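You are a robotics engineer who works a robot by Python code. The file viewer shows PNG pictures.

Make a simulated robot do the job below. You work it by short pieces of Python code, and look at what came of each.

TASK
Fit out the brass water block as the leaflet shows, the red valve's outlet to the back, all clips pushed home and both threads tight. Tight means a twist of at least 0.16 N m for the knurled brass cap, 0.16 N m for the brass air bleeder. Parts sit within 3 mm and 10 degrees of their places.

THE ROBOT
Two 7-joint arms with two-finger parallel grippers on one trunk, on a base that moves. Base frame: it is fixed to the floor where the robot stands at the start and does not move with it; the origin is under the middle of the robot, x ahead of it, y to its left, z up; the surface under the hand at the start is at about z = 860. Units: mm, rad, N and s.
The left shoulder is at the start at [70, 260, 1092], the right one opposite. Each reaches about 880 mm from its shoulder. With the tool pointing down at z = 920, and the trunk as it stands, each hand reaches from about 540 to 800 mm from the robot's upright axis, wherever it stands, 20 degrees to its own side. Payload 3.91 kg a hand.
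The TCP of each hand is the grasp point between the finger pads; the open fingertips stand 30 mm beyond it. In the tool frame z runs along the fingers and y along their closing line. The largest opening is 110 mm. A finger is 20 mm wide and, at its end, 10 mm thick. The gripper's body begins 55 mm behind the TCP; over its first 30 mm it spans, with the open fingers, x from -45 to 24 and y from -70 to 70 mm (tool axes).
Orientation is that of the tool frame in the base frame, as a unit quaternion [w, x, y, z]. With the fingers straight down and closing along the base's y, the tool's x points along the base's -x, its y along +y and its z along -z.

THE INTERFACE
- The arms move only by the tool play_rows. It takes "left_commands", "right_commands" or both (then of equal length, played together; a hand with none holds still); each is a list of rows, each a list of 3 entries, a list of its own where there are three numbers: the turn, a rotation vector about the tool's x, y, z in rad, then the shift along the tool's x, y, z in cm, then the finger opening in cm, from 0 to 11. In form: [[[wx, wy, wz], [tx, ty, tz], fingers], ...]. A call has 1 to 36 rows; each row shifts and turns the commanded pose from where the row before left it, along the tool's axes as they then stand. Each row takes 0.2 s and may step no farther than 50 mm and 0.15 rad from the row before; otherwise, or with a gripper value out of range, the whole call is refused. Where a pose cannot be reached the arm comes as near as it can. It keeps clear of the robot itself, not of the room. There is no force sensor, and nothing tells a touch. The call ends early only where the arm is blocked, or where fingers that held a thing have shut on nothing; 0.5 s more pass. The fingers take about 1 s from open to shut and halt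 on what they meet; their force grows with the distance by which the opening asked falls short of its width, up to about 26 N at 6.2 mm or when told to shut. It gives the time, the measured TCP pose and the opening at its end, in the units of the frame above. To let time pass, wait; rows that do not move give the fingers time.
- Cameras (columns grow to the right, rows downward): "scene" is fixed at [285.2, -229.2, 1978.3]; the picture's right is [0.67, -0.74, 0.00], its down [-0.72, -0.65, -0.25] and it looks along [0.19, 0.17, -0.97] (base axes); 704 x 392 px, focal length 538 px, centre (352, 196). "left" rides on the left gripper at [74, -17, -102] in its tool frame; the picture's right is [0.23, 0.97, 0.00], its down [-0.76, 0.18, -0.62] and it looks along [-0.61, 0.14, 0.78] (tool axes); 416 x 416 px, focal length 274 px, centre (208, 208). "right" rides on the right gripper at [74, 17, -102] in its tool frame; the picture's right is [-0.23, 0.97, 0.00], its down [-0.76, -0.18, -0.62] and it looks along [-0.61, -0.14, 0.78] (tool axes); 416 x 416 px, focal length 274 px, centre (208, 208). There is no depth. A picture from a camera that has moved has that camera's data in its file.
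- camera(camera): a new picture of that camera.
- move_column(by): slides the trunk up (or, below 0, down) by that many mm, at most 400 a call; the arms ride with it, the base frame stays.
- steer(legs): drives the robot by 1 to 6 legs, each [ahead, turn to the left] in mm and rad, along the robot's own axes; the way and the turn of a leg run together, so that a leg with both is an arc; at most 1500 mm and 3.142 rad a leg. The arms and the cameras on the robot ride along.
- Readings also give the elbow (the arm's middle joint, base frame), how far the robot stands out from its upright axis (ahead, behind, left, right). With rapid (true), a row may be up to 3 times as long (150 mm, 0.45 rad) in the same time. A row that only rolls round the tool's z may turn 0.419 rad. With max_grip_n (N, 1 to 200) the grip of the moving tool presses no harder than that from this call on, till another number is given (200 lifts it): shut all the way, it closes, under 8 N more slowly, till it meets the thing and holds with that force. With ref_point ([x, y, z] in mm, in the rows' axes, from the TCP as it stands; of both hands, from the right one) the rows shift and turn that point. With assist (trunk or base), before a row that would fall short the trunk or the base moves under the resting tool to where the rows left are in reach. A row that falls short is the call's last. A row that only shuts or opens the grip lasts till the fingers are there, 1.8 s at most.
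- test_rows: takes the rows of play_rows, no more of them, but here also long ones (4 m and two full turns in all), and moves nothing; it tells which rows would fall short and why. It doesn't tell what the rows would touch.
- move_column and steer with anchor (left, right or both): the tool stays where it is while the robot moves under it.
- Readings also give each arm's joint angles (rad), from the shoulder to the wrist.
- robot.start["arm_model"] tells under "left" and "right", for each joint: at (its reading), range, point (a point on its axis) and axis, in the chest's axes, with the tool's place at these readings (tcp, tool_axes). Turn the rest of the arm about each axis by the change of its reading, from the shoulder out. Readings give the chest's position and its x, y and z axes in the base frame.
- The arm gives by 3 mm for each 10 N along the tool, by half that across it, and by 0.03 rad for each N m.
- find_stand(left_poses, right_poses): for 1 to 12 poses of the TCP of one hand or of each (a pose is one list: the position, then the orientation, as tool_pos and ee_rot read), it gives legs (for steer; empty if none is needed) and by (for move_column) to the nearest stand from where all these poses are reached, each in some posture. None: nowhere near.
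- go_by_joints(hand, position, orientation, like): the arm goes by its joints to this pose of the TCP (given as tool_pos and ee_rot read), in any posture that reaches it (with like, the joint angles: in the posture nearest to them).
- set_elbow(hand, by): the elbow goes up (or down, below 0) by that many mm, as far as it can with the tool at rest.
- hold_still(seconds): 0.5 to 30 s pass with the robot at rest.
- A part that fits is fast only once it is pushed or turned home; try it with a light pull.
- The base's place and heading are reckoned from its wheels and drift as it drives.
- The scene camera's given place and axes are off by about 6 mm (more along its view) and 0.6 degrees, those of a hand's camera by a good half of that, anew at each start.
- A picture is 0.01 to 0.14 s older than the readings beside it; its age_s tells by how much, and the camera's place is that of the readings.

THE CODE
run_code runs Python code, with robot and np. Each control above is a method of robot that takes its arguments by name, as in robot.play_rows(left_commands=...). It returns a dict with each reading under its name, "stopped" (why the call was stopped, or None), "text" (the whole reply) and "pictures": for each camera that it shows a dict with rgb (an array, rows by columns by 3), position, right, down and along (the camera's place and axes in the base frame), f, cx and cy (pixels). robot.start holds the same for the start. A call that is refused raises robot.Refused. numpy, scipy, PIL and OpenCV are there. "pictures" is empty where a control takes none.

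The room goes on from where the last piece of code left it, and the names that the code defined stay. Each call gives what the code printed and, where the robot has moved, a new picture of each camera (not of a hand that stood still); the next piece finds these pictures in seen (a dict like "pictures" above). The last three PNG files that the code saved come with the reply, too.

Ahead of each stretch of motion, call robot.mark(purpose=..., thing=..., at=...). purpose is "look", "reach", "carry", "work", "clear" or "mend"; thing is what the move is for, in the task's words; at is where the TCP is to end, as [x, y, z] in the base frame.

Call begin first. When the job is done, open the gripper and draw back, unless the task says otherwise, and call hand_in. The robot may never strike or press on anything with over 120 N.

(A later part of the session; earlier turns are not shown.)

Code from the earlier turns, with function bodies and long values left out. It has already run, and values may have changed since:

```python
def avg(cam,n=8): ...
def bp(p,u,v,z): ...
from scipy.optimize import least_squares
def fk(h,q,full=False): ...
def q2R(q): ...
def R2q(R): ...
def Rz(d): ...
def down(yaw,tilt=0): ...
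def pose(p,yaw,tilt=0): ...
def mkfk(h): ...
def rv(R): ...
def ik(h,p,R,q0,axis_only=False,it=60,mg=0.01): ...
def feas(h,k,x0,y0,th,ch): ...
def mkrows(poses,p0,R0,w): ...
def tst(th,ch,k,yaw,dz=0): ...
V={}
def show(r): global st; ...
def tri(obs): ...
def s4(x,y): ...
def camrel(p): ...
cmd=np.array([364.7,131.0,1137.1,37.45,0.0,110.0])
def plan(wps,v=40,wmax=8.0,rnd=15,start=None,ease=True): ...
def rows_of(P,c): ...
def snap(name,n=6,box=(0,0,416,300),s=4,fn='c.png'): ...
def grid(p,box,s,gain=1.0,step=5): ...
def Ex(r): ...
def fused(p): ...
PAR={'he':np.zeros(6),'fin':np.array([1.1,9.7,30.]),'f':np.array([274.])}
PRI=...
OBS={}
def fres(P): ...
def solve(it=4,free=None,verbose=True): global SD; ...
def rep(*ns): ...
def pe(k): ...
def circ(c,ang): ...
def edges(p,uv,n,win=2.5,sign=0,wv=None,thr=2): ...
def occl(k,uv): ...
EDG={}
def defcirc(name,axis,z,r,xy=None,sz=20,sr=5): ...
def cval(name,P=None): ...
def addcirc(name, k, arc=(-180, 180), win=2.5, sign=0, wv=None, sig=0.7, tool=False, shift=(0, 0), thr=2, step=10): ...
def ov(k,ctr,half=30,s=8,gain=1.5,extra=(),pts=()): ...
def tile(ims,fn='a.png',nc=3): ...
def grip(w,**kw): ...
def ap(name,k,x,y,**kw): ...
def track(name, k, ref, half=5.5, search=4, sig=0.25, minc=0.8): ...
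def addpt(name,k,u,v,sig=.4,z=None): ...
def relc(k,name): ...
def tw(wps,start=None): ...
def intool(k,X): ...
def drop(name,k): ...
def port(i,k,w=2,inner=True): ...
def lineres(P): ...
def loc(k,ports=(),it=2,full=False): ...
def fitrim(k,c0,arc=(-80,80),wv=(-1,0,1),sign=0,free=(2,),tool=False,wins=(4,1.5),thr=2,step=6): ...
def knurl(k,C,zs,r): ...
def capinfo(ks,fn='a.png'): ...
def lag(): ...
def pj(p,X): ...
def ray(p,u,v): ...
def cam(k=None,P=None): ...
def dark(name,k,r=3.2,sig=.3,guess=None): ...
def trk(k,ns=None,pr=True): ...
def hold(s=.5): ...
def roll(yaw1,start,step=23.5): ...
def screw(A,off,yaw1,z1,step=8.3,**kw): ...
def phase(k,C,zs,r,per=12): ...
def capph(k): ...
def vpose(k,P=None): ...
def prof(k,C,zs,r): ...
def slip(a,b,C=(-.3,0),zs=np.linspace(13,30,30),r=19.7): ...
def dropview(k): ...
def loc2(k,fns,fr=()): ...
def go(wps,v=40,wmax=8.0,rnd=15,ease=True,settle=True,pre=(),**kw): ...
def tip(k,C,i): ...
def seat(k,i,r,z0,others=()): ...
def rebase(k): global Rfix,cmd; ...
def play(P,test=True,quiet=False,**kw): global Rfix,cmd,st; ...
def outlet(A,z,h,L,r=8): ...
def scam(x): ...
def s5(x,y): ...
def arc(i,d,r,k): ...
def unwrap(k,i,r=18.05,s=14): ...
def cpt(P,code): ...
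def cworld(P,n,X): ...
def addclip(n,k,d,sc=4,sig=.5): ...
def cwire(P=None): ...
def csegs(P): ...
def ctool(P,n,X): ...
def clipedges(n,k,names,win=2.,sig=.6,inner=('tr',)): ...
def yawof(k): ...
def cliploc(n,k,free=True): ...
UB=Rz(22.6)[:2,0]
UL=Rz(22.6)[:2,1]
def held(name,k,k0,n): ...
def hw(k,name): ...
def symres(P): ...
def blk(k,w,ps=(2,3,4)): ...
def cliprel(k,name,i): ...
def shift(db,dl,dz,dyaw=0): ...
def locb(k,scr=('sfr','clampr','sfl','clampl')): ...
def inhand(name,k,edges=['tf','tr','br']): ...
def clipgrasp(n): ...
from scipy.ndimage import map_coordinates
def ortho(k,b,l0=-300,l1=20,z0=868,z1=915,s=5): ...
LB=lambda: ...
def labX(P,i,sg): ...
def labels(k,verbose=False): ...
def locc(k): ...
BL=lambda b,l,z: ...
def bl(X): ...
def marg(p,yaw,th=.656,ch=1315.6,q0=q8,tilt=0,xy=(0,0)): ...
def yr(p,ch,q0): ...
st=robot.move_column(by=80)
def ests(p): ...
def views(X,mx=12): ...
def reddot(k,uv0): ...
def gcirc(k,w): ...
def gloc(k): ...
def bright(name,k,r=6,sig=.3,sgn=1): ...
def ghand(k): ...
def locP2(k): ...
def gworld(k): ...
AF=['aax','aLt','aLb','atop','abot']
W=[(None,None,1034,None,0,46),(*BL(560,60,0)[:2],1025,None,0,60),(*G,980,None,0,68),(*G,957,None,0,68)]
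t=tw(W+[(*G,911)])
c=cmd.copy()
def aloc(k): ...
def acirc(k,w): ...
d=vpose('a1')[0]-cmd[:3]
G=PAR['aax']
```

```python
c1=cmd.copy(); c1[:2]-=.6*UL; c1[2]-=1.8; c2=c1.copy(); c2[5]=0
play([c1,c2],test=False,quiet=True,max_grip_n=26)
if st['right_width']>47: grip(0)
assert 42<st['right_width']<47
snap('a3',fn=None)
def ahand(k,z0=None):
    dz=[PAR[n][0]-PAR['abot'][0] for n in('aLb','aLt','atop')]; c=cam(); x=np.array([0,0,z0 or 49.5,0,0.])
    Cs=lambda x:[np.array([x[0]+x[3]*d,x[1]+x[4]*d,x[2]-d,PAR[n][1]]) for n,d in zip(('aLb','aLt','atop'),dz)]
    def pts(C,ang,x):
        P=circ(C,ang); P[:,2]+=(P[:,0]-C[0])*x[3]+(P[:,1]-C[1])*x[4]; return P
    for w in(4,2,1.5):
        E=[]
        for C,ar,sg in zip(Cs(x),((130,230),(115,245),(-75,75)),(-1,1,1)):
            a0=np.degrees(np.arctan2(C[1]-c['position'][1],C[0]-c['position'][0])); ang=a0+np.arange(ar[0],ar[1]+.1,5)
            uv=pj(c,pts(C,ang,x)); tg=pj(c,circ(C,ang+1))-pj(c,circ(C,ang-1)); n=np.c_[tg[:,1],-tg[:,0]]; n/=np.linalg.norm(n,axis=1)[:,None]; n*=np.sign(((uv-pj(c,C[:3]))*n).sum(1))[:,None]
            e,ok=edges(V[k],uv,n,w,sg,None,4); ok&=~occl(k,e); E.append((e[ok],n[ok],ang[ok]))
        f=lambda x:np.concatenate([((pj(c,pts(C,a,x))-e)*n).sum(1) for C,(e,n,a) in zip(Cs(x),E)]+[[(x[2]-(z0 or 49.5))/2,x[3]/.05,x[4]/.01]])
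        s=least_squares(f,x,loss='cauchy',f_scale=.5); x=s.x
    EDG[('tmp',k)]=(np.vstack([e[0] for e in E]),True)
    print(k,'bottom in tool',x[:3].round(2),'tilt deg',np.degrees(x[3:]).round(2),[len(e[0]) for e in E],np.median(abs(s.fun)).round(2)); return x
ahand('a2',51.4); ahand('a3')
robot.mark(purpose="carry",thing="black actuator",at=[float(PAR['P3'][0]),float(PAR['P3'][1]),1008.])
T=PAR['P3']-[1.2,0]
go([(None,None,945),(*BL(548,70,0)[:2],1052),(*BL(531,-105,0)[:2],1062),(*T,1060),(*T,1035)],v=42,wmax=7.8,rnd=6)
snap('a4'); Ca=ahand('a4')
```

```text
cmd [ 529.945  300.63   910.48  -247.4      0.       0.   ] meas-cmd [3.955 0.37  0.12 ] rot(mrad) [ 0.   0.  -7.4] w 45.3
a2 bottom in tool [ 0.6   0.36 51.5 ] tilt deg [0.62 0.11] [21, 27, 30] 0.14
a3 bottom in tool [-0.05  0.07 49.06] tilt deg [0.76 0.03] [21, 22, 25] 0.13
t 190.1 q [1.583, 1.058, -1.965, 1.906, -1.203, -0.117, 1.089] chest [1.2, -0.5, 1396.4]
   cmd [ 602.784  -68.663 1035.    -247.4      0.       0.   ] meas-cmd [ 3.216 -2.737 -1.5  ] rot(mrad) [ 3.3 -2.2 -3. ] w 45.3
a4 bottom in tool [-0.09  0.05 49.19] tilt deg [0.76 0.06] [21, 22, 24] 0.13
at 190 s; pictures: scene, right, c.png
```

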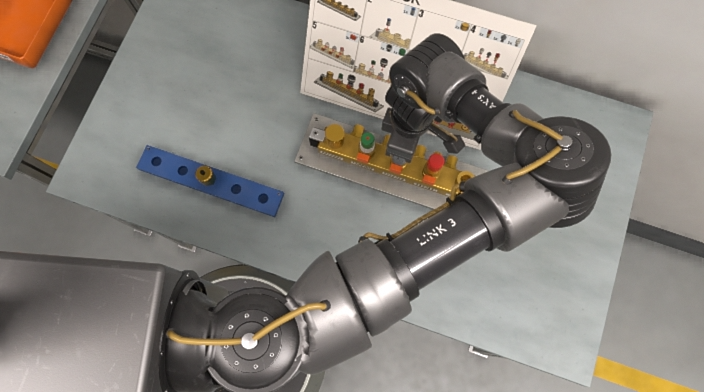

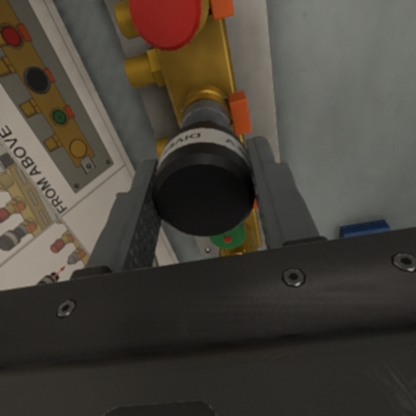

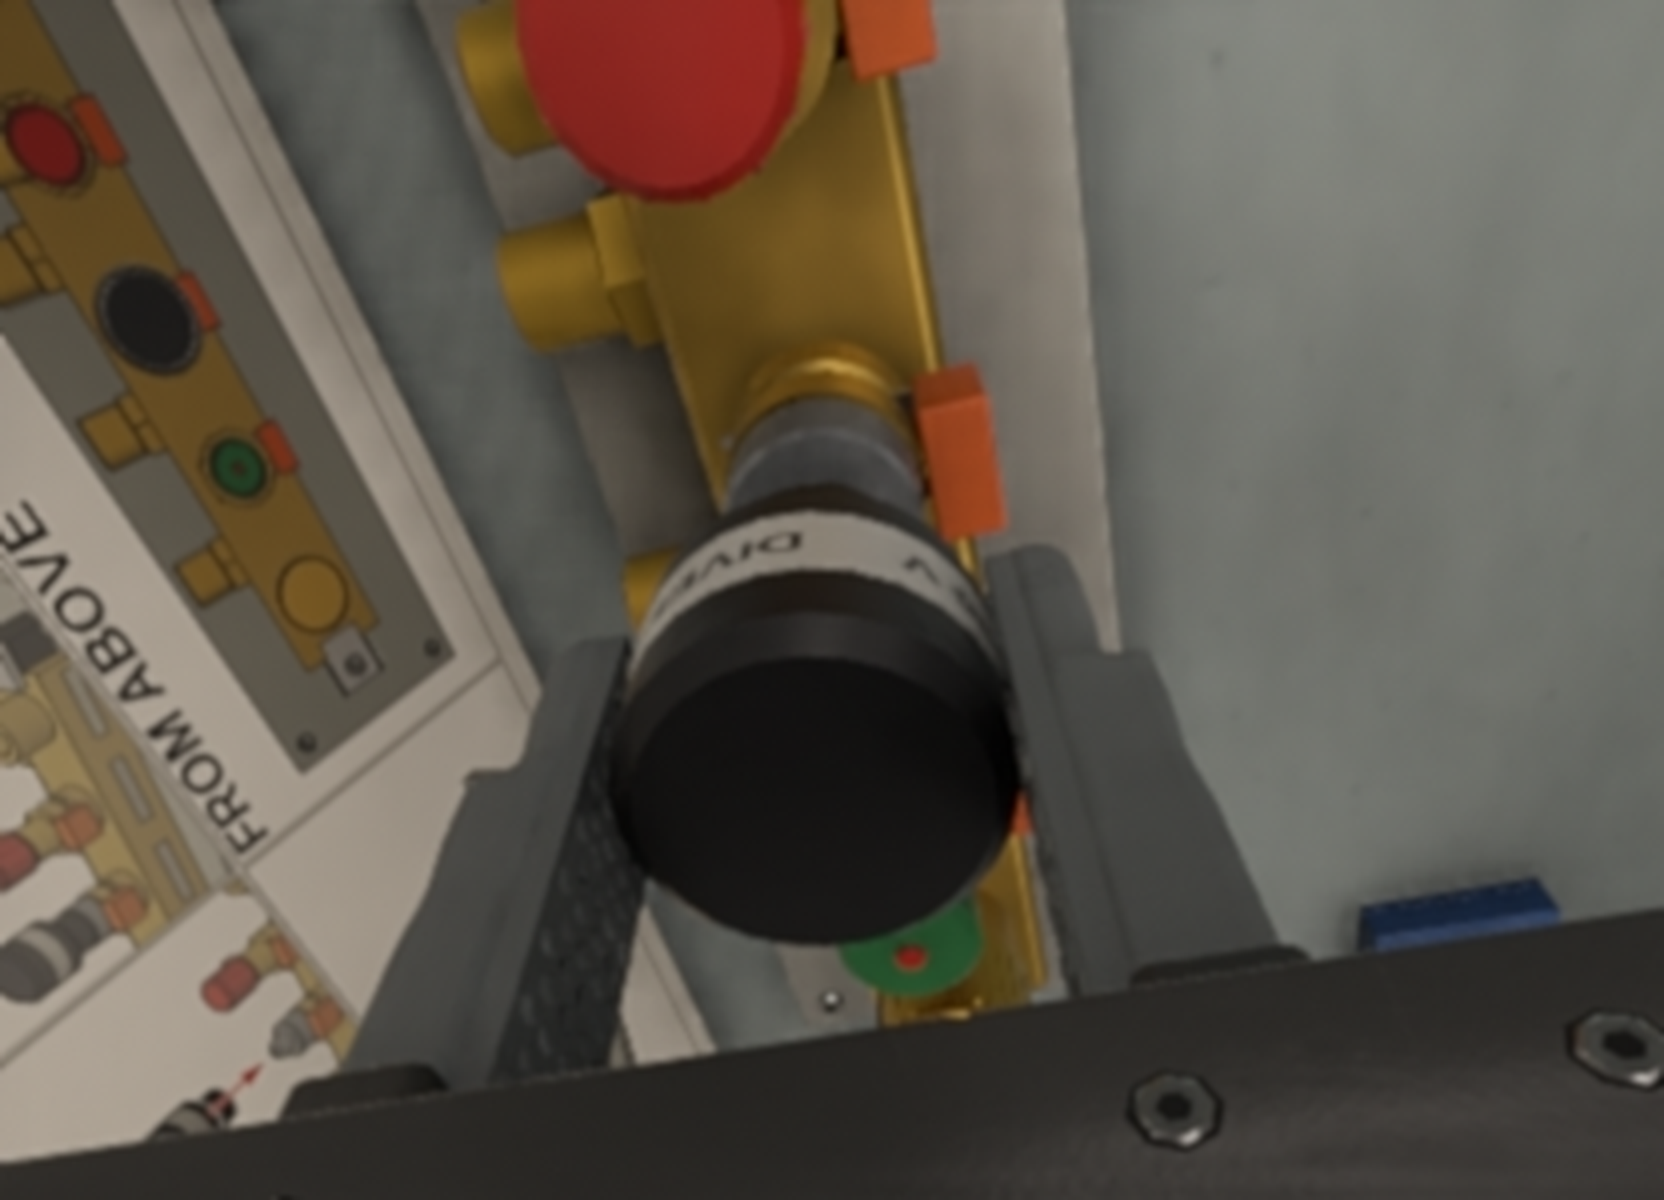

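```python
defcirc('r4top','P4',991,15,sz=3,sr=1.5)
PAR['gdot2']=np.r_[PAR['P2'],988.3]; PRI['gdot2']=(PAR['gdot2'].copy(),np.array([.3,.3,1.5]))
def gd2(k):
    uv=pj(cam(k),PAR['gdot2'])
    if occl(k,uv[None]+[0,5]).any(): return
    f=V[k]['f32']
    for _ in range(3):
        u,v=np.floor(uv).astype(int); P=f[v-6:v+7,u-6:u+7]; d=P[...,0]-P[...,1]; yy,xx=np.mgrid[v-6:v+7,u-6:u+7]+.5; w=np.clip(d/(.5*d.max()),0,1)*(d>8)
        if d.max()<40: return
        uv=np.array([(w*xx).sum(),(w*yy).sum()])/w.sum()
    addpt('gdot2',k,*uv,sig=.3)
def locP3(k,fr=()):
    loc2(k,[lambda w:gd2(k),lambda w:dark('sbl',k,2.7,.6),lambda w:addcirc('g3bot',k,(120,240),win=w,wv=(1,0,-1),thr=3,step=6),lambda w:addcirc('r4top',k,(-180,170),win=w,wv=(-1,1,0),thr=6)],fr=fr)
    print([q[0] for q in OBS if isinstance(q,tuple) and q[1]==k]); C=ahand(k); b=tip(k,C,3)+[0,0,PAR['pout'][0]]; print('bottom',b); return b
locP3('a4',['r4top','gdot2']); print(PAR['r4top'],PAR['gdot2'])
print(fitrim('a4',[*PAR['P3'],957.1,17.07],arc=(120,240),wv=(-1,-1,-1),free=(0,1),wins=(2,1)))
tile([ov('a4',(205,140),60,7,1.5),ov('a4',(170,55),55,7,1.2),ov('a4',(220,230),40,8,1.2)])
```

```text
a4 TCP [ 604.15  -70.12 1034.04] act-cmd [ 1.37 -1.46 -0.96] rot mrad [ 2.8 -0.1 -3.5]
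['gdot2', 'g3bot', 'r4top']
a4 bottom in tool [-0.09  0.05 49.19] tilt deg [0.76 0.06] [21, 22, 24] 0.13
bottom [  0.09   -1.26  984.845]
[990.629  15.173] [577.051  -4.006 990.335]
(array([603.69, -68.2 , 957.1 ,  17.07]), 19, 0.02)
at 190 s; pictures: none, as the robot has not moved
```

```python
print(4*pj(cam('a4'),PAR['sbl']))
tile([ov('a4',(205,140),45,7,1.5),ov('a4',(170,45),45,7,1.2),ov('a4',(220,230),40,8,1.2)],fn='b.png')
```

```text
[ 828.406 1003.854]
at 190 s; pictures: b.png
```

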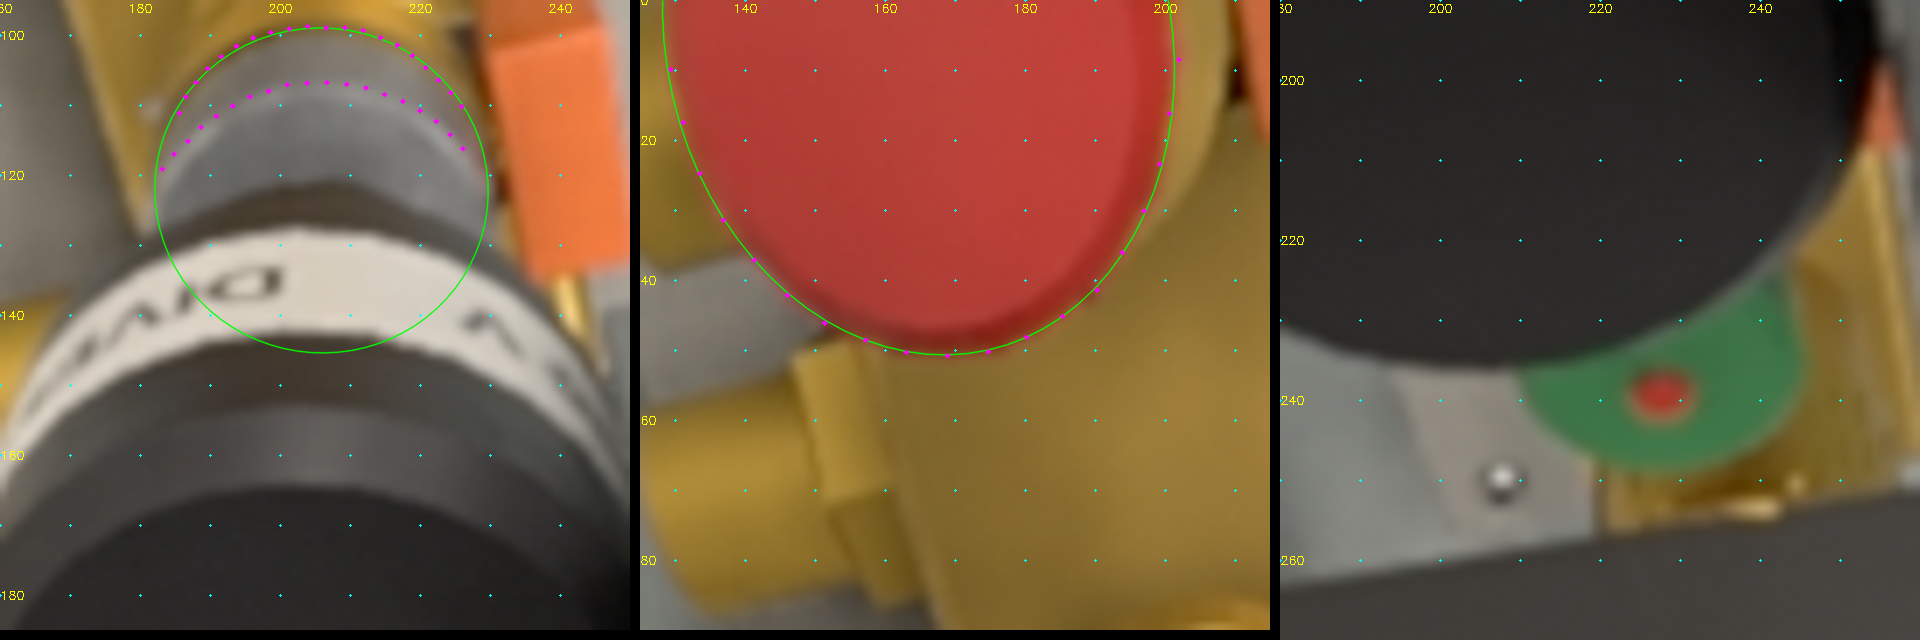

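```python
go([(cmd[0]-.2,cmd[1]+1.0,cmd[2]-5),(None,None,cmd[2]-18)],v=16,rnd=1)
snap('a5',fn=None); b=locP3('a5')
```

```text
t 191.0 q [1.541, 1.044, -1.969, 1.876, -1.168, -0.138, 1.073] chest [0.8, -0.3, 1396.4]
   cmd [ 602.584  -67.663 1017.    -247.4      0.       0.   ] meas-cmd [ 1.616 -1.737  0.   ] rot(mrad) [ 1.1  1.7 -4.6] w 45.3
a5 TCP [ 604.03  -68.31 1017.96] act-cmd [ 1.45 -0.64  0.96] rot mrad [ 0.7  1.3 -3.9]
['g3bot', 'r4top']
a5 bottom in tool [-0.04  0.04 49.17] tilt deg [0.71 0.07] [21, 22, 26] 0.13
bottom [ -0.07    0.41  968.785]
at 191 s; pictures: scene, right
```

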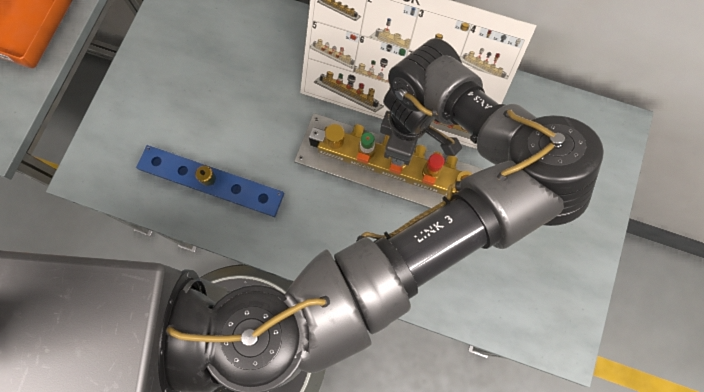

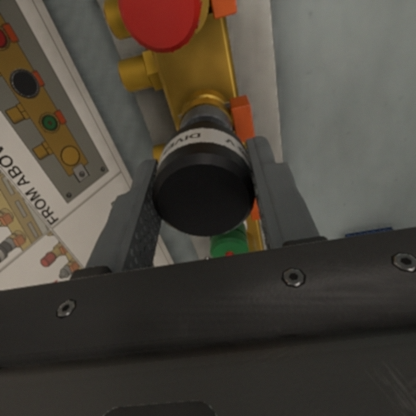

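```python
robot.mark(purpose="work",thing="black actuator, pressed onto the grey insert",at=[float(PAR['P3'][0]),float(PAR['P3'][1]),1007.])
go([(cmd[0]+.05,cmd[1]-.3,cmd[2]-1),(None,None,cmd[2]-7)],v=12,rnd=0)
snap('a6',fn=None); b=locP3('a6')
```

```text
t 191.8 q [1.525, 1.04, -1.97, 1.868, -1.154, -0.145, 1.066] chest [0.9, -0.2, 1396.4]
   cmd [ 602.634  -67.963 1010.    -247.4      0.       0.   ] meas-cmd [ 2.966 -1.737  0.2  ] rot(mrad) [ 2.2  3.3 -4.6] w 45.3
a6 TCP [ 603.77  -68.55 1010.95] act-cmd [ 1.13 -0.59  0.95] rot mrad [ 0.9  1.9 -3.4]
['g3bot', 'r4top']
a6 bottom in tool [-0.03  0.06 49.14] tilt deg [0.71 0.06] [21, 22, 25] 0.13
bottom [ -0.38    0.16  961.805]
at 192 s; pictures: scene, right
```

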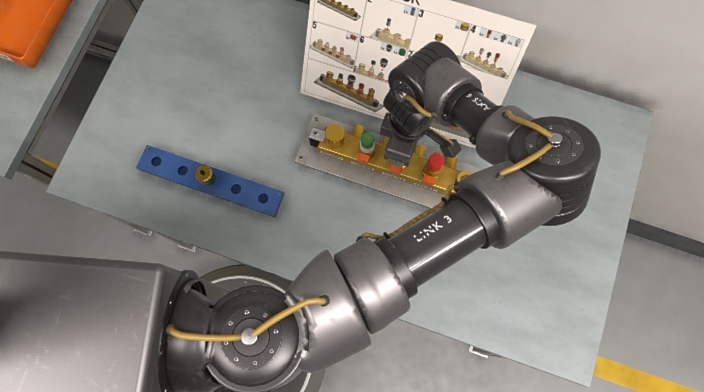

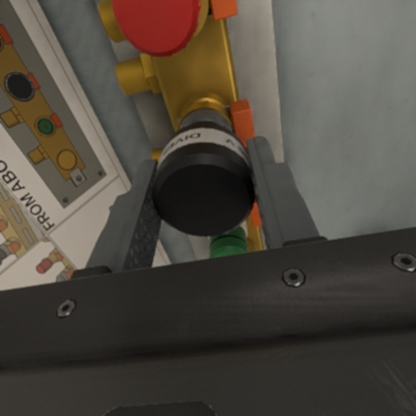

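```python
go([(cmd[0]+.1,None,cmd[2]-10)],v=12,rnd=0)
snap('a7'); b=locP3('a7')
```

```text
t 192.7 q [1.518, 1.037, -1.969, 1.857, -1.15, -0.148, 1.059] chest [-3.0, -1.0, 1395.2]
   cmd [ 602.734  -67.963 1000.    -247.4      0.       0.   ] meas-cmd [ 2.566 -1.637 10.1  ] rot(mrad) [ 0.6 -2.8 -4.6] w 45.3
a7 TCP [ 603.54  -68.27 1009.83] act-cmd [ 0.8  -0.31  9.83] rot mrad [ 1.  -2.4 -3.5]
['g3bot', 'r4top']
a7 bottom in tool [ 0.    0.05 49.13] tilt deg [0.66 0.04] [21, 22, 25] 0.13
bottom [ -0.37    0.42  960.705]
at 193 s; pictures: scene, left, c.png
```

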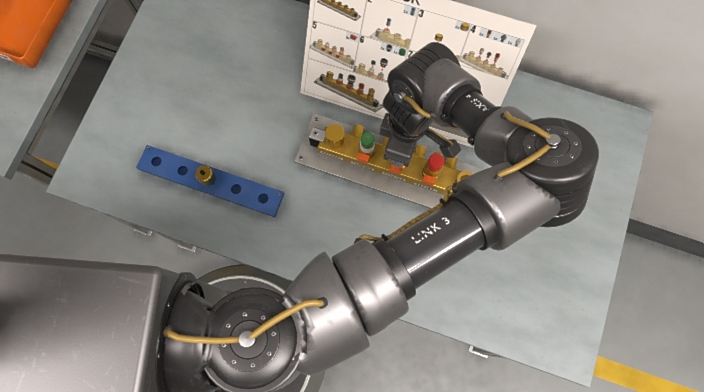

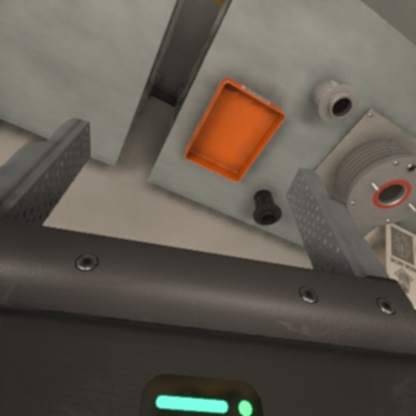

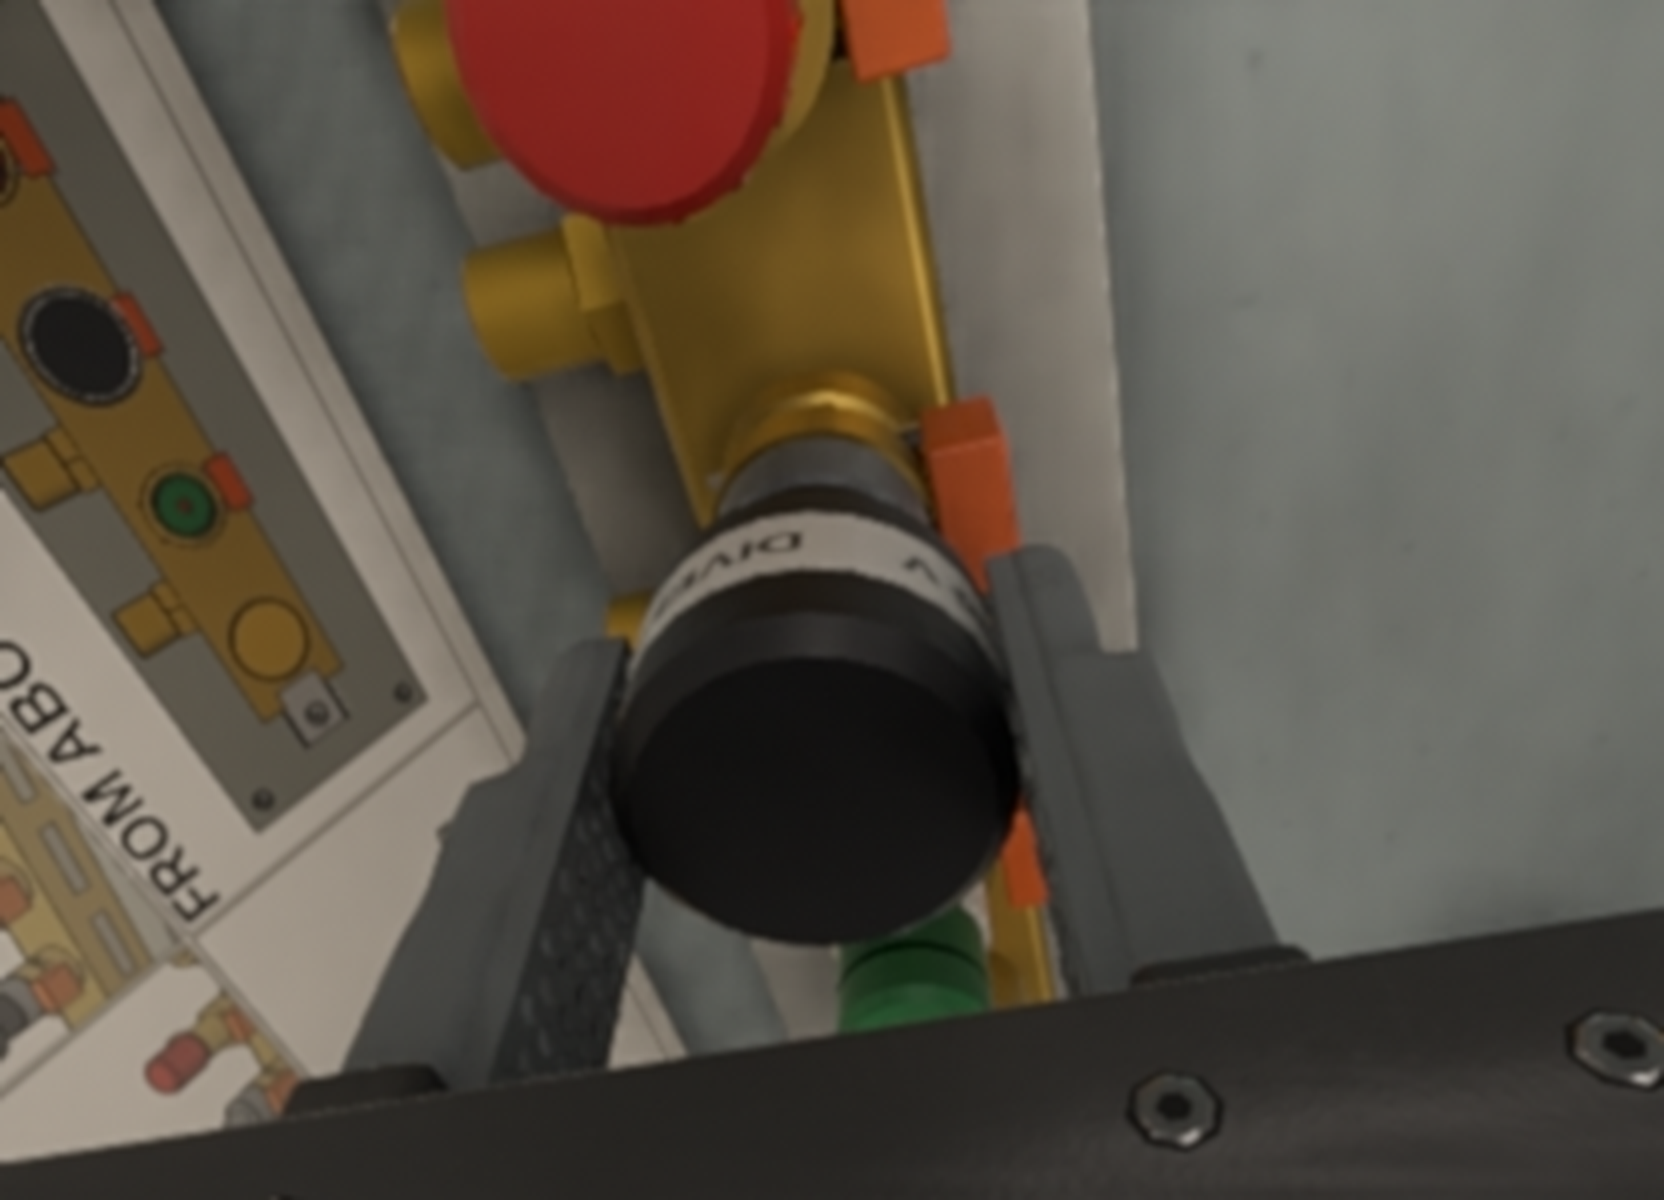

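```python
go([(None,None,cmd[2]+12.5)],v=16,rnd=0)
snap('a8',fn=None); b=locP3('a8')
print('grey top near',fitrim('k4',[*PAR['P3'],958,17.],arc=(120,240),wv=(-1,-1,-1),free=(2,),wins=(4,1.5)))
ims=[ov('k4',np.r_[PAR['P3'],955],45,8,1.6,extra=[circ(np.r_[PAR['P3'],z,17],np.arange(0,361,5)) for z in(958,960)])]
print('grey top near',fitrim('k15',[*PAR['P3'],958,17.],arc=(120,240),wv=(-1,-1,-1),free=(2,),wins=(4,1.5)))
print('white top near',fitrim('k10',[*PAR['P2'],964,14.5],arc=(120,240),wv=(-1,-1,-1),free=(2,),wins=(4,1.5)))
ims+=[ov('k10',np.r_[PAR['P2'],958],45,8,1.3,extra=[circ(np.r_[PAR['P2'],z,14.5],np.arange(0,361,5)) for z in(963,965)])]
tile(ims)
```

```text
t 193.4 q [1.522, 1.042, -1.963, 1.871, -1.159, -0.148, 1.068] chest [2.2, -0.4, 1395.7]
   cmd [ 602.734  -67.963 1012.5   -247.4      0.       0.   ] meas-cmd [ 2.966 -1.737 -2.3  ] rot(mrad) [ 1.1  1.7 -3. ] w 45.3
a8 TCP [ 603.77  -68.56 1010.79] act-cmd [ 1.04 -0.59 -1.71] rot mrad [ 1.5  1.4 -2.8]
['g3bot', 'r4top']
a8 bottom in tool [-0.03  0.06 49.11] tilt deg [0.7  0.04] [21, 22, 25] 0.13
bottom [ -0.36    0.18  961.675]
grey top near (array([603.98, -68.66, 956.97,  17.  ]), 21, 0.12)
grey top near (array([603.98, -68.66, 956.8 ,  17.  ]), 12, 0.15)
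white top near (array([577.08,  -4.08, 963.02,  14.5 ]), 21, 0.08)
at 193 s; pictures: scene, left, a.png
```

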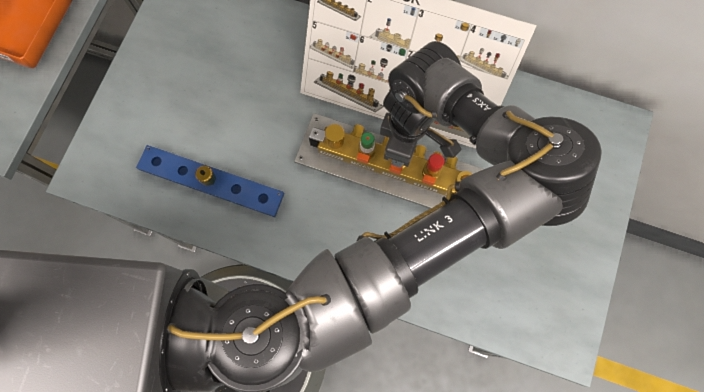

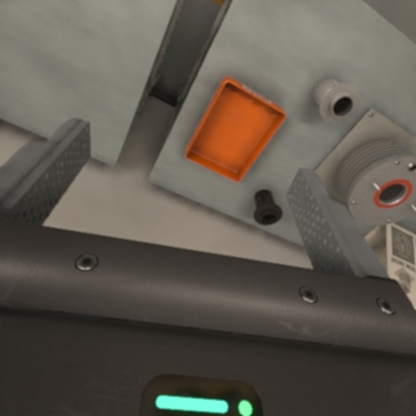

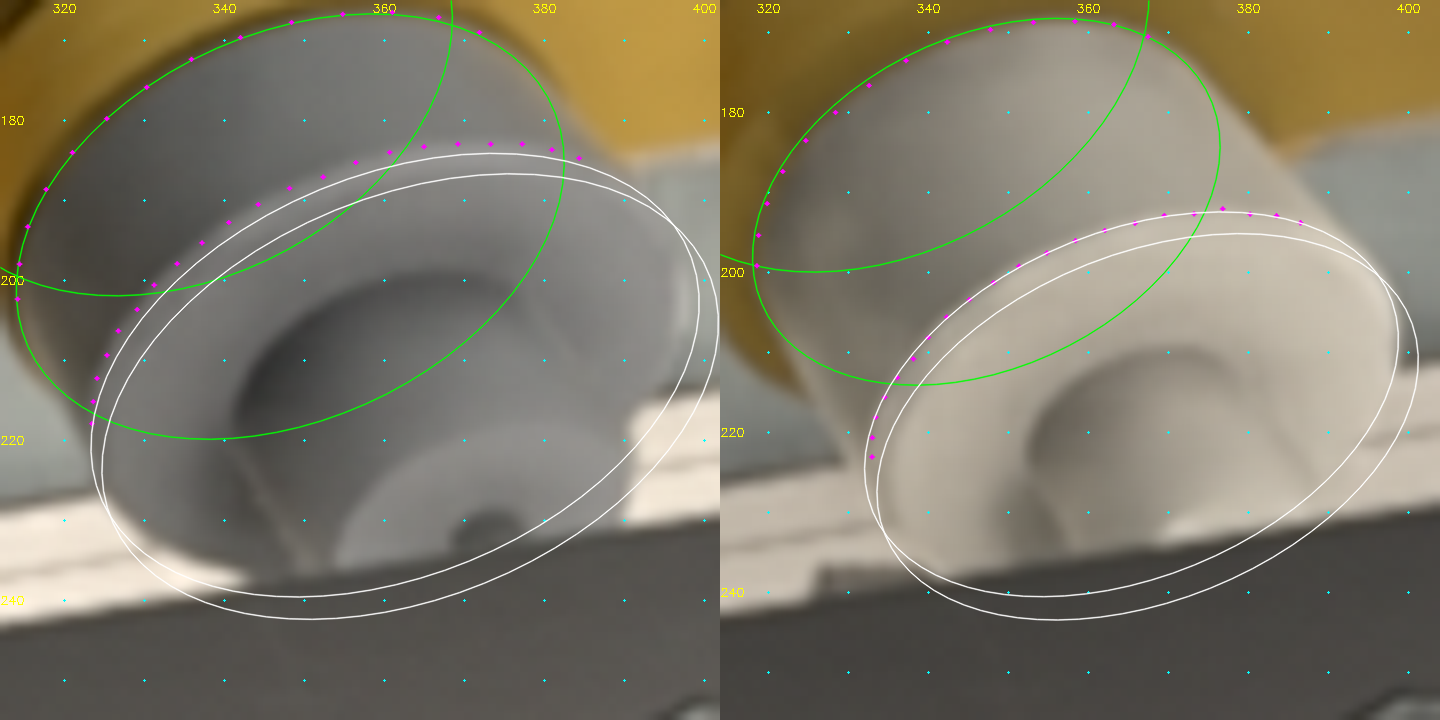

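```python
def pshift(a,b,u,v,h=9):
    A=V[a]['f32']; B=V[b]['f32']; yy,xx=np.mgrid[-h:h+1,-h:h+1]; 
    S=lambda I,d:np.stack([map_coordinates(I[max(v-h-8,0):v+h+9,max(u-h-8,0):u+h+9,c],[yy+v-max(v-h-8,0)+d[1],xx+u-max(u-h-8,0)+d[0]],order=3,mode='nearest') for c in range(3)],-1)
    T=S(A,(0,0))
    def f(x):
        I=S(B,x); return (I*(T.sum((0,1))/I.sum((0,1)))-T).ravel()
    s=least_squares(f,[0.01,0.01],diff_step=None,x_scale=1,jac=lambda x:np.stack([(f(x+e)-f(x-e))/.1 for e in(np.array([.05,0]),np.array([0,.05]))],1))
    H=s.jac.T@s.jac; return s.x,H/np.linalg.eigvalsh(H).max()
def leafpt(k,u,v):
    c=cam(k); d=ray(c,u,v); o=c['position']; n=np.r_[UB,-.6]; return o+d*(633-.6*866-o@n)/(d@n)
def relmove(a,b,feats):
    c=cam(a); t,R=vpose(a); D=[]
    for u,v,z in feats:
        X=leafpt(a,u+.5,v+.5) if z is None else bp(c,u+.5,v+.5,z); d,H=pshift(a,b,u,v); D.append((R.T@(X-t),np.array([u+.5,v+.5])+d,np.linalg.cholesky(H+1e-6*np.eye(2)).T))
    ct=cam(); f=lambda x:np.concatenate([L@(pj(ct,Ex(x[3:]/1000).T@(X-x[:3]))-uv) for X,uv,L in D])
    s=least_squares(f,np.zeros(6),loss='cauchy',f_scale=.1); print(a,'->',b,'TCP move',(R@s.x[:3]).round(2),'rot',(R@s.x[3:]).round(1),'res',np.median(abs(s.fun)).round(3))
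FA=[(124,32,991),(160,55,991),(192,36,991),(216,19,946),(236,14,946),(232,113,946),(250,108,946),(247,100,927),(118,68,895),(127,94,895),(143,55,905),(206,108,942),(100,173,None),(79,178,None),(65,200,None),(46,126,None),(58,120,None),(22,88,None),(36,155,None),(45,225,None),(20,200,None),(67,160,None)]
for a,b in(('a7','a6'),('a7','a8')): relmove(a,b,FA)
FG=[(157,11,973),(130,30,957),(170,52,957),(200,32,957),(217,22,946),(238,17,946),(233,122,946),(252,116,946),(249,107,927),(113,69,895),(123,98,895),(206,122,942),(52,103,None),(21,104,None),(69,155,None),(93,157,None),(57,207,None),(72,228,None),(370,216,878),(193,231,874)]
for a,b in(('g7','g6'),('g7','g8')): relmove(a,b,FG)
for k in('g2','g3','g7','a2','a3','a7'): print(k,[e[0][2].round(2) for e in ests(V[k])])
```

```text
a7 -> a6 TCP move [ 0.27 -0.06  0.08] rot [0.8 4.  0.4] res 0.02
a7 -> a8 TCP move [ 0.3  -0.02 -0.06] rot [1.  4.4 0.6] res 0.025
g7 -> g6 TCP move [0.41 0.15 2.11] rot [-0.   3.  -1.8] res 0.043
g7 -> g8 TCP move [ 0.52  0.06 -0.02] rot [-1.1  7.8 -0. ] res 0.033
g2 [np.float64(895.4), np.float64(895.04), np.float64(895.43)]
g3 [np.float64(895.2), np.float64(893.98), np.float64(896.17)]
g7 [np.float64(998.1), np.float64(998.14), np.float64(998.11)]
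a2 [np.float64(911.2), np.float64(911.68), np.float64(912.15)]
a3 [np.float64(910.6), np.float64(910.84), np.float64(910.86)]
a7 [np.float64(1010.1), np.float64(1008.9), np.float64(1007.34)]
at 193 s; pictures: none, as the robot has not moved
```

```python
go([(None,None,cmd[2]+1.8)],v=16,rnd=0)
snap('a9',fn=None); relmove('a7','a9',FA); ahand('a9')
```

```text
t 194.2 q [1.529, 1.045, -1.96, 1.874, -1.164, -0.145, 1.068] chest [-1.1, 0.6, 1396.6]
   cmd [ 602.734  -67.963 1014.3   -247.4      0.       0.   ] meas-cmd [ 1.366 -1.437 -1.4  ] rot(mrad) [-1.1 -1.7 -4.6] w 45.3
a7 -> a9 TCP move [ 0.41 -0.05  4.17] rot [2.2 2.8 0.9] res 0.061
a9 bottom in tool [-0.02  0.06 49.12] tilt deg [0.69 0.05] [21, 22, 25] 0.12
at 194 s; pictures: scene, right
```

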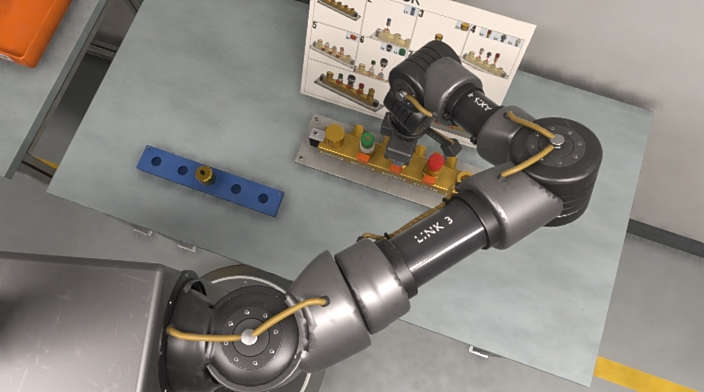

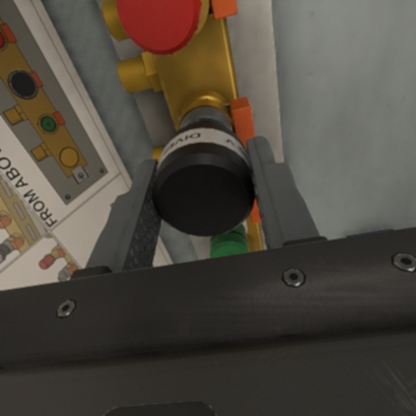

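```python
robot.mark(purpose="mend",thing="black actuator, lifted clear and pressed home again",at=[float(PAR['P3'][0]),float(PAR['P3'][1]),1009.])
go([(None,None,1027)],v=20,rnd=0)
snap('a10',fn=None); b=locP3('a10')
assert np.hypot(b[0],b[1])<1.3
go([(cmd[0]-.6*b[0],cmd[1]-.6*(b[1]-.2),1024),(None,None,1001)],v=14,rnd=0)
snap('a11',fn=None); b=locP3('a11'); relmove('a7','a11',FA)
```

```text
t 195.1 q [1.553, 1.052, -1.95, 1.894, -1.196, -0.131, 1.084] chest [1.2, 1.0, 1396.5]
   cmd [ 602.734  -67.963 1027.    -247.4      0.       0.   ] meas-cmd [ 1.866 -0.237 -1.5  ] rot(mrad) [ 0.   0.  -4.6] w 45.3
a10 TCP [ 604.05  -68.09 1026.69] act-cmd [ 1.31 -0.12 -0.31] rot mrad [ 1.7  0.6 -3.9]
['gdot2', 'g3bot', 'r4top']
a10 bottom in tool [-0.06  0.06 49.14] tilt deg [0.73 0.04] [21, 22, 25] 0.12
bottom [ -0.04    0.69  977.545]
t 196.3 q [1.534, 1.037, -1.99, 1.864, -1.14, -0.148, 1.066] chest [-3.2, 0.7, 1394.3]
   cmd [ 602.758  -68.257 1001.    -247.4      0.       0.   ] meas-cmd [ 1.342 -0.543  7.3  ] rot(mrad) [ 2.2 -3.9 -5.8] w 45.3
a11 TCP [ 603.44  -68.3  1009.81] act-cmd [ 0.68 -0.05  8.81] rot mrad [ 2.6 -3.4 -4.3]
['g3bot', 'r4top']
a11 bottom in tool [ 0.01  0.06 49.01] tilt deg [0.65 0.04] [21, 22, 25] 0.12
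bottom [ -0.44    0.46  960.805]
a7 -> a11 TCP move [-0.08 -0.02 -0.1 ] rot [ 1.7 -0.6 -0.7] res 0.013
at 196 s; pictures: scene, right
```

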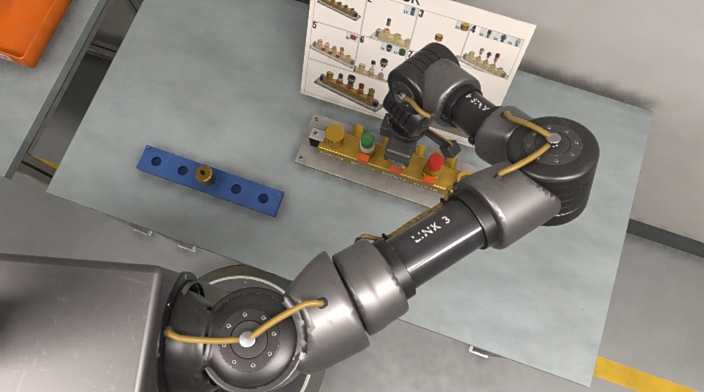

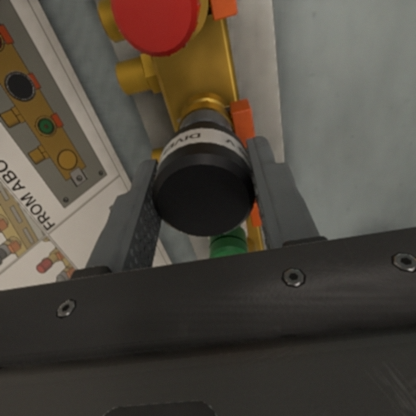

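```python
go([(None,None,1011.6)],v=12,rnd=0)
snap('a12',fn=None); relmove('a11','a12',FA); ahand('a12')
print(cval('btop'),cval('btip'),PAR['bleedtip'])
vb=views((314,211.4,905),12); print(vb)
tile([ov(k,np.array((314,211.4,900.)),50,4,1.3) for _,k in vb],nc=4,fn='a.png')
```

```text
t 197.2 q [1.536, 1.042, -1.984, 1.873, -1.147, -0.143, 1.07] chest [0.1, -0.7, 1395.7]
   cmd [ 602.758  -68.257 1011.6   -247.4      0.       0.   ] meas-cmd [ 1.842 -0.643 -3.3  ] rot(mrad) [ 2.8  0.6 -5.8] w 45.3
a11 -> a12 TCP move [ 0.35 -0.07 -0.04] rot [0.9 5.2 0.9] res 0.025
a12 bottom in tool [-0.    0.06 49.1 ] tilt deg [0.62 0.03] [21, 22, 24] 0.13
[314.455 211.045 921.809  16.601] [314.455 211.045 931.      5.   ] [314.112 211.201 930.662]
[(102, 't2'), (102, 't3'), (148, 't1'), (177, 'v4'), (194, 'v3'), (248, 'v2'), (253, 'r1'), (295, 'v1')]
at 197 s; pictures: scene, a.png
```

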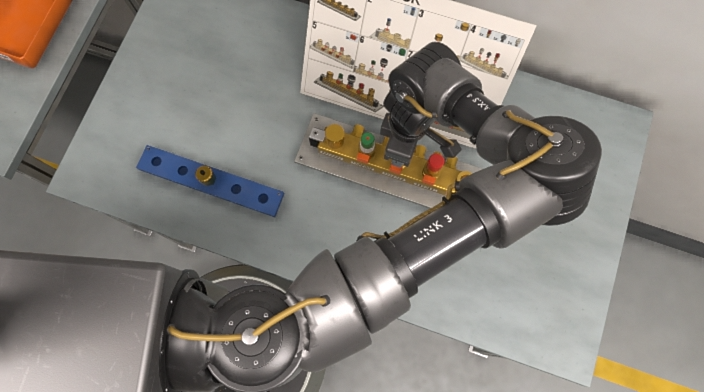

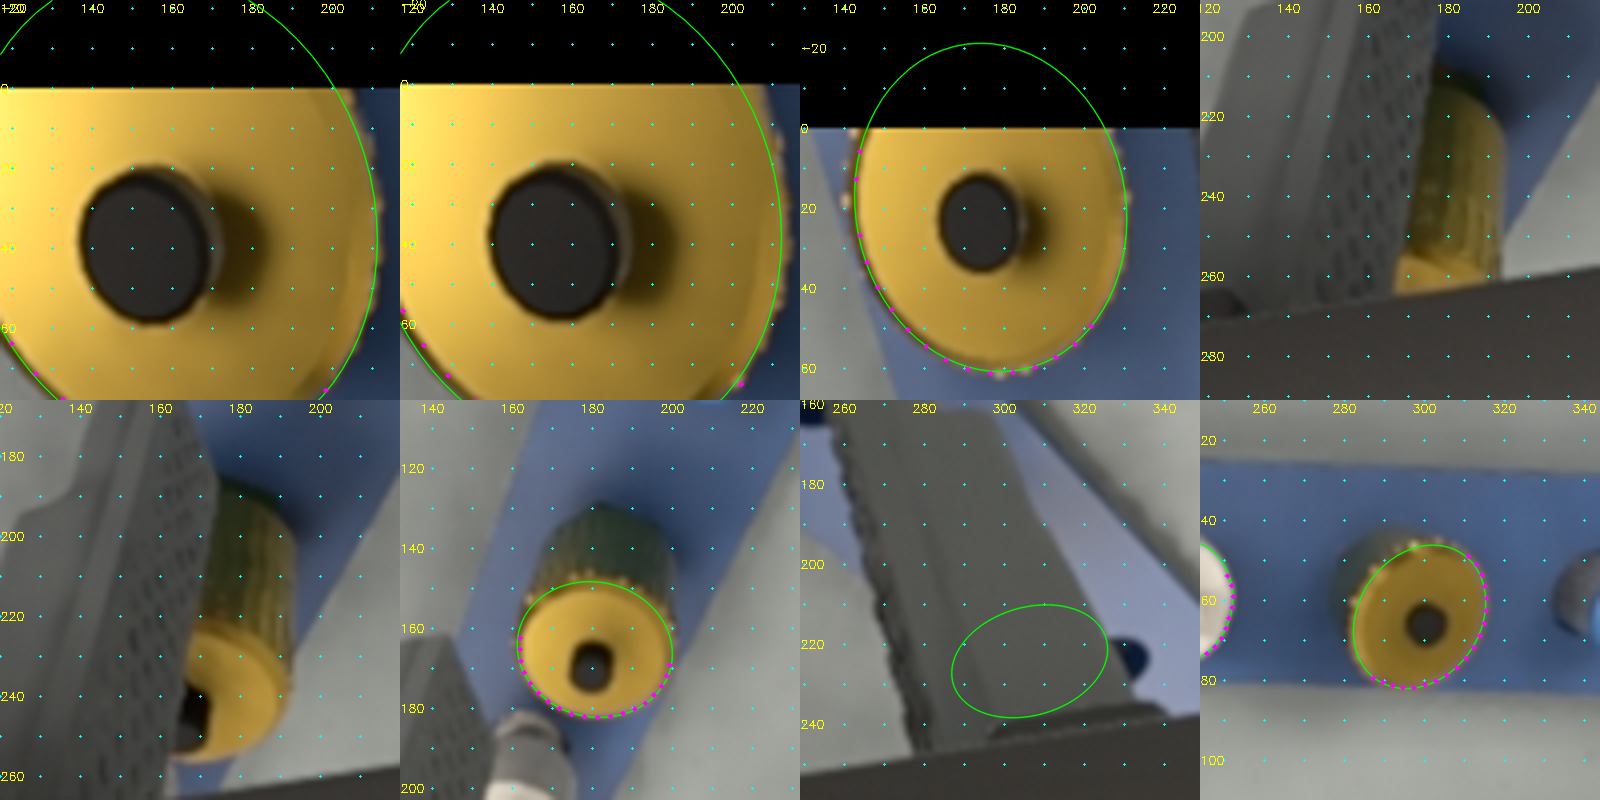

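```python
G=PAR['bax'].copy()
W=[(None,None,1058,None,0,62),(*BL(470,-50,0)[:2],1056,-222,0,60),(*G,1000,-150,0,56),(*G,976,-148,0,56)]
t=tw(W+[(*G,922),(*G,960),(560,-130,1085,-70),(657.85,-197.8,1060,-48),(657.85,-197.8,995,-48),(657.85,-197.8,990,-370)]); print(t); assert 'every row' in t
robot.mark(purpose="clear",thing="black actuator",at=[float(cmd[0]),float(cmd[1]),1058.])
c=cmd.copy(); c[2]=1009.7; c[5]=62
play([c],test=False,quiet=True)
if st['right_width']<56: grip(62)
robot.mark(purpose="reach",thing="brass air bleeder",at=[float(G[0]),float(G[1]),921.])
go(W,v=42,wmax=7.8,rnd=7)
snap('b1')
print('act-cmd',vpose('b1')[0]-cmd[:3])
```

```text
every row is in reach
   cmd [ 602.758  -68.257 1009.7   -247.4      0.      62.   ] meas-cmd [ 1.142 -2.843 -1.8  ] rot(mrad) [ 2.8  0.6 -5.8] w 62.2
t 201.9 q [1.438, -0.002, -2.002, 1.841, -1.189, -0.243, 0.358] chest [0.0, -0.2, 1395.8]
   cmd [ 314.455  211.045  976.    -148.       0.      56.   ] meas-cmd [3.545 1.955 0.1  ] rot(mrad) [ 3.  -3.3 -5.5] w 56.2
act-cmd [2.54  1.589 0.264]
at 202 s; pictures: scene, right, c.png
```

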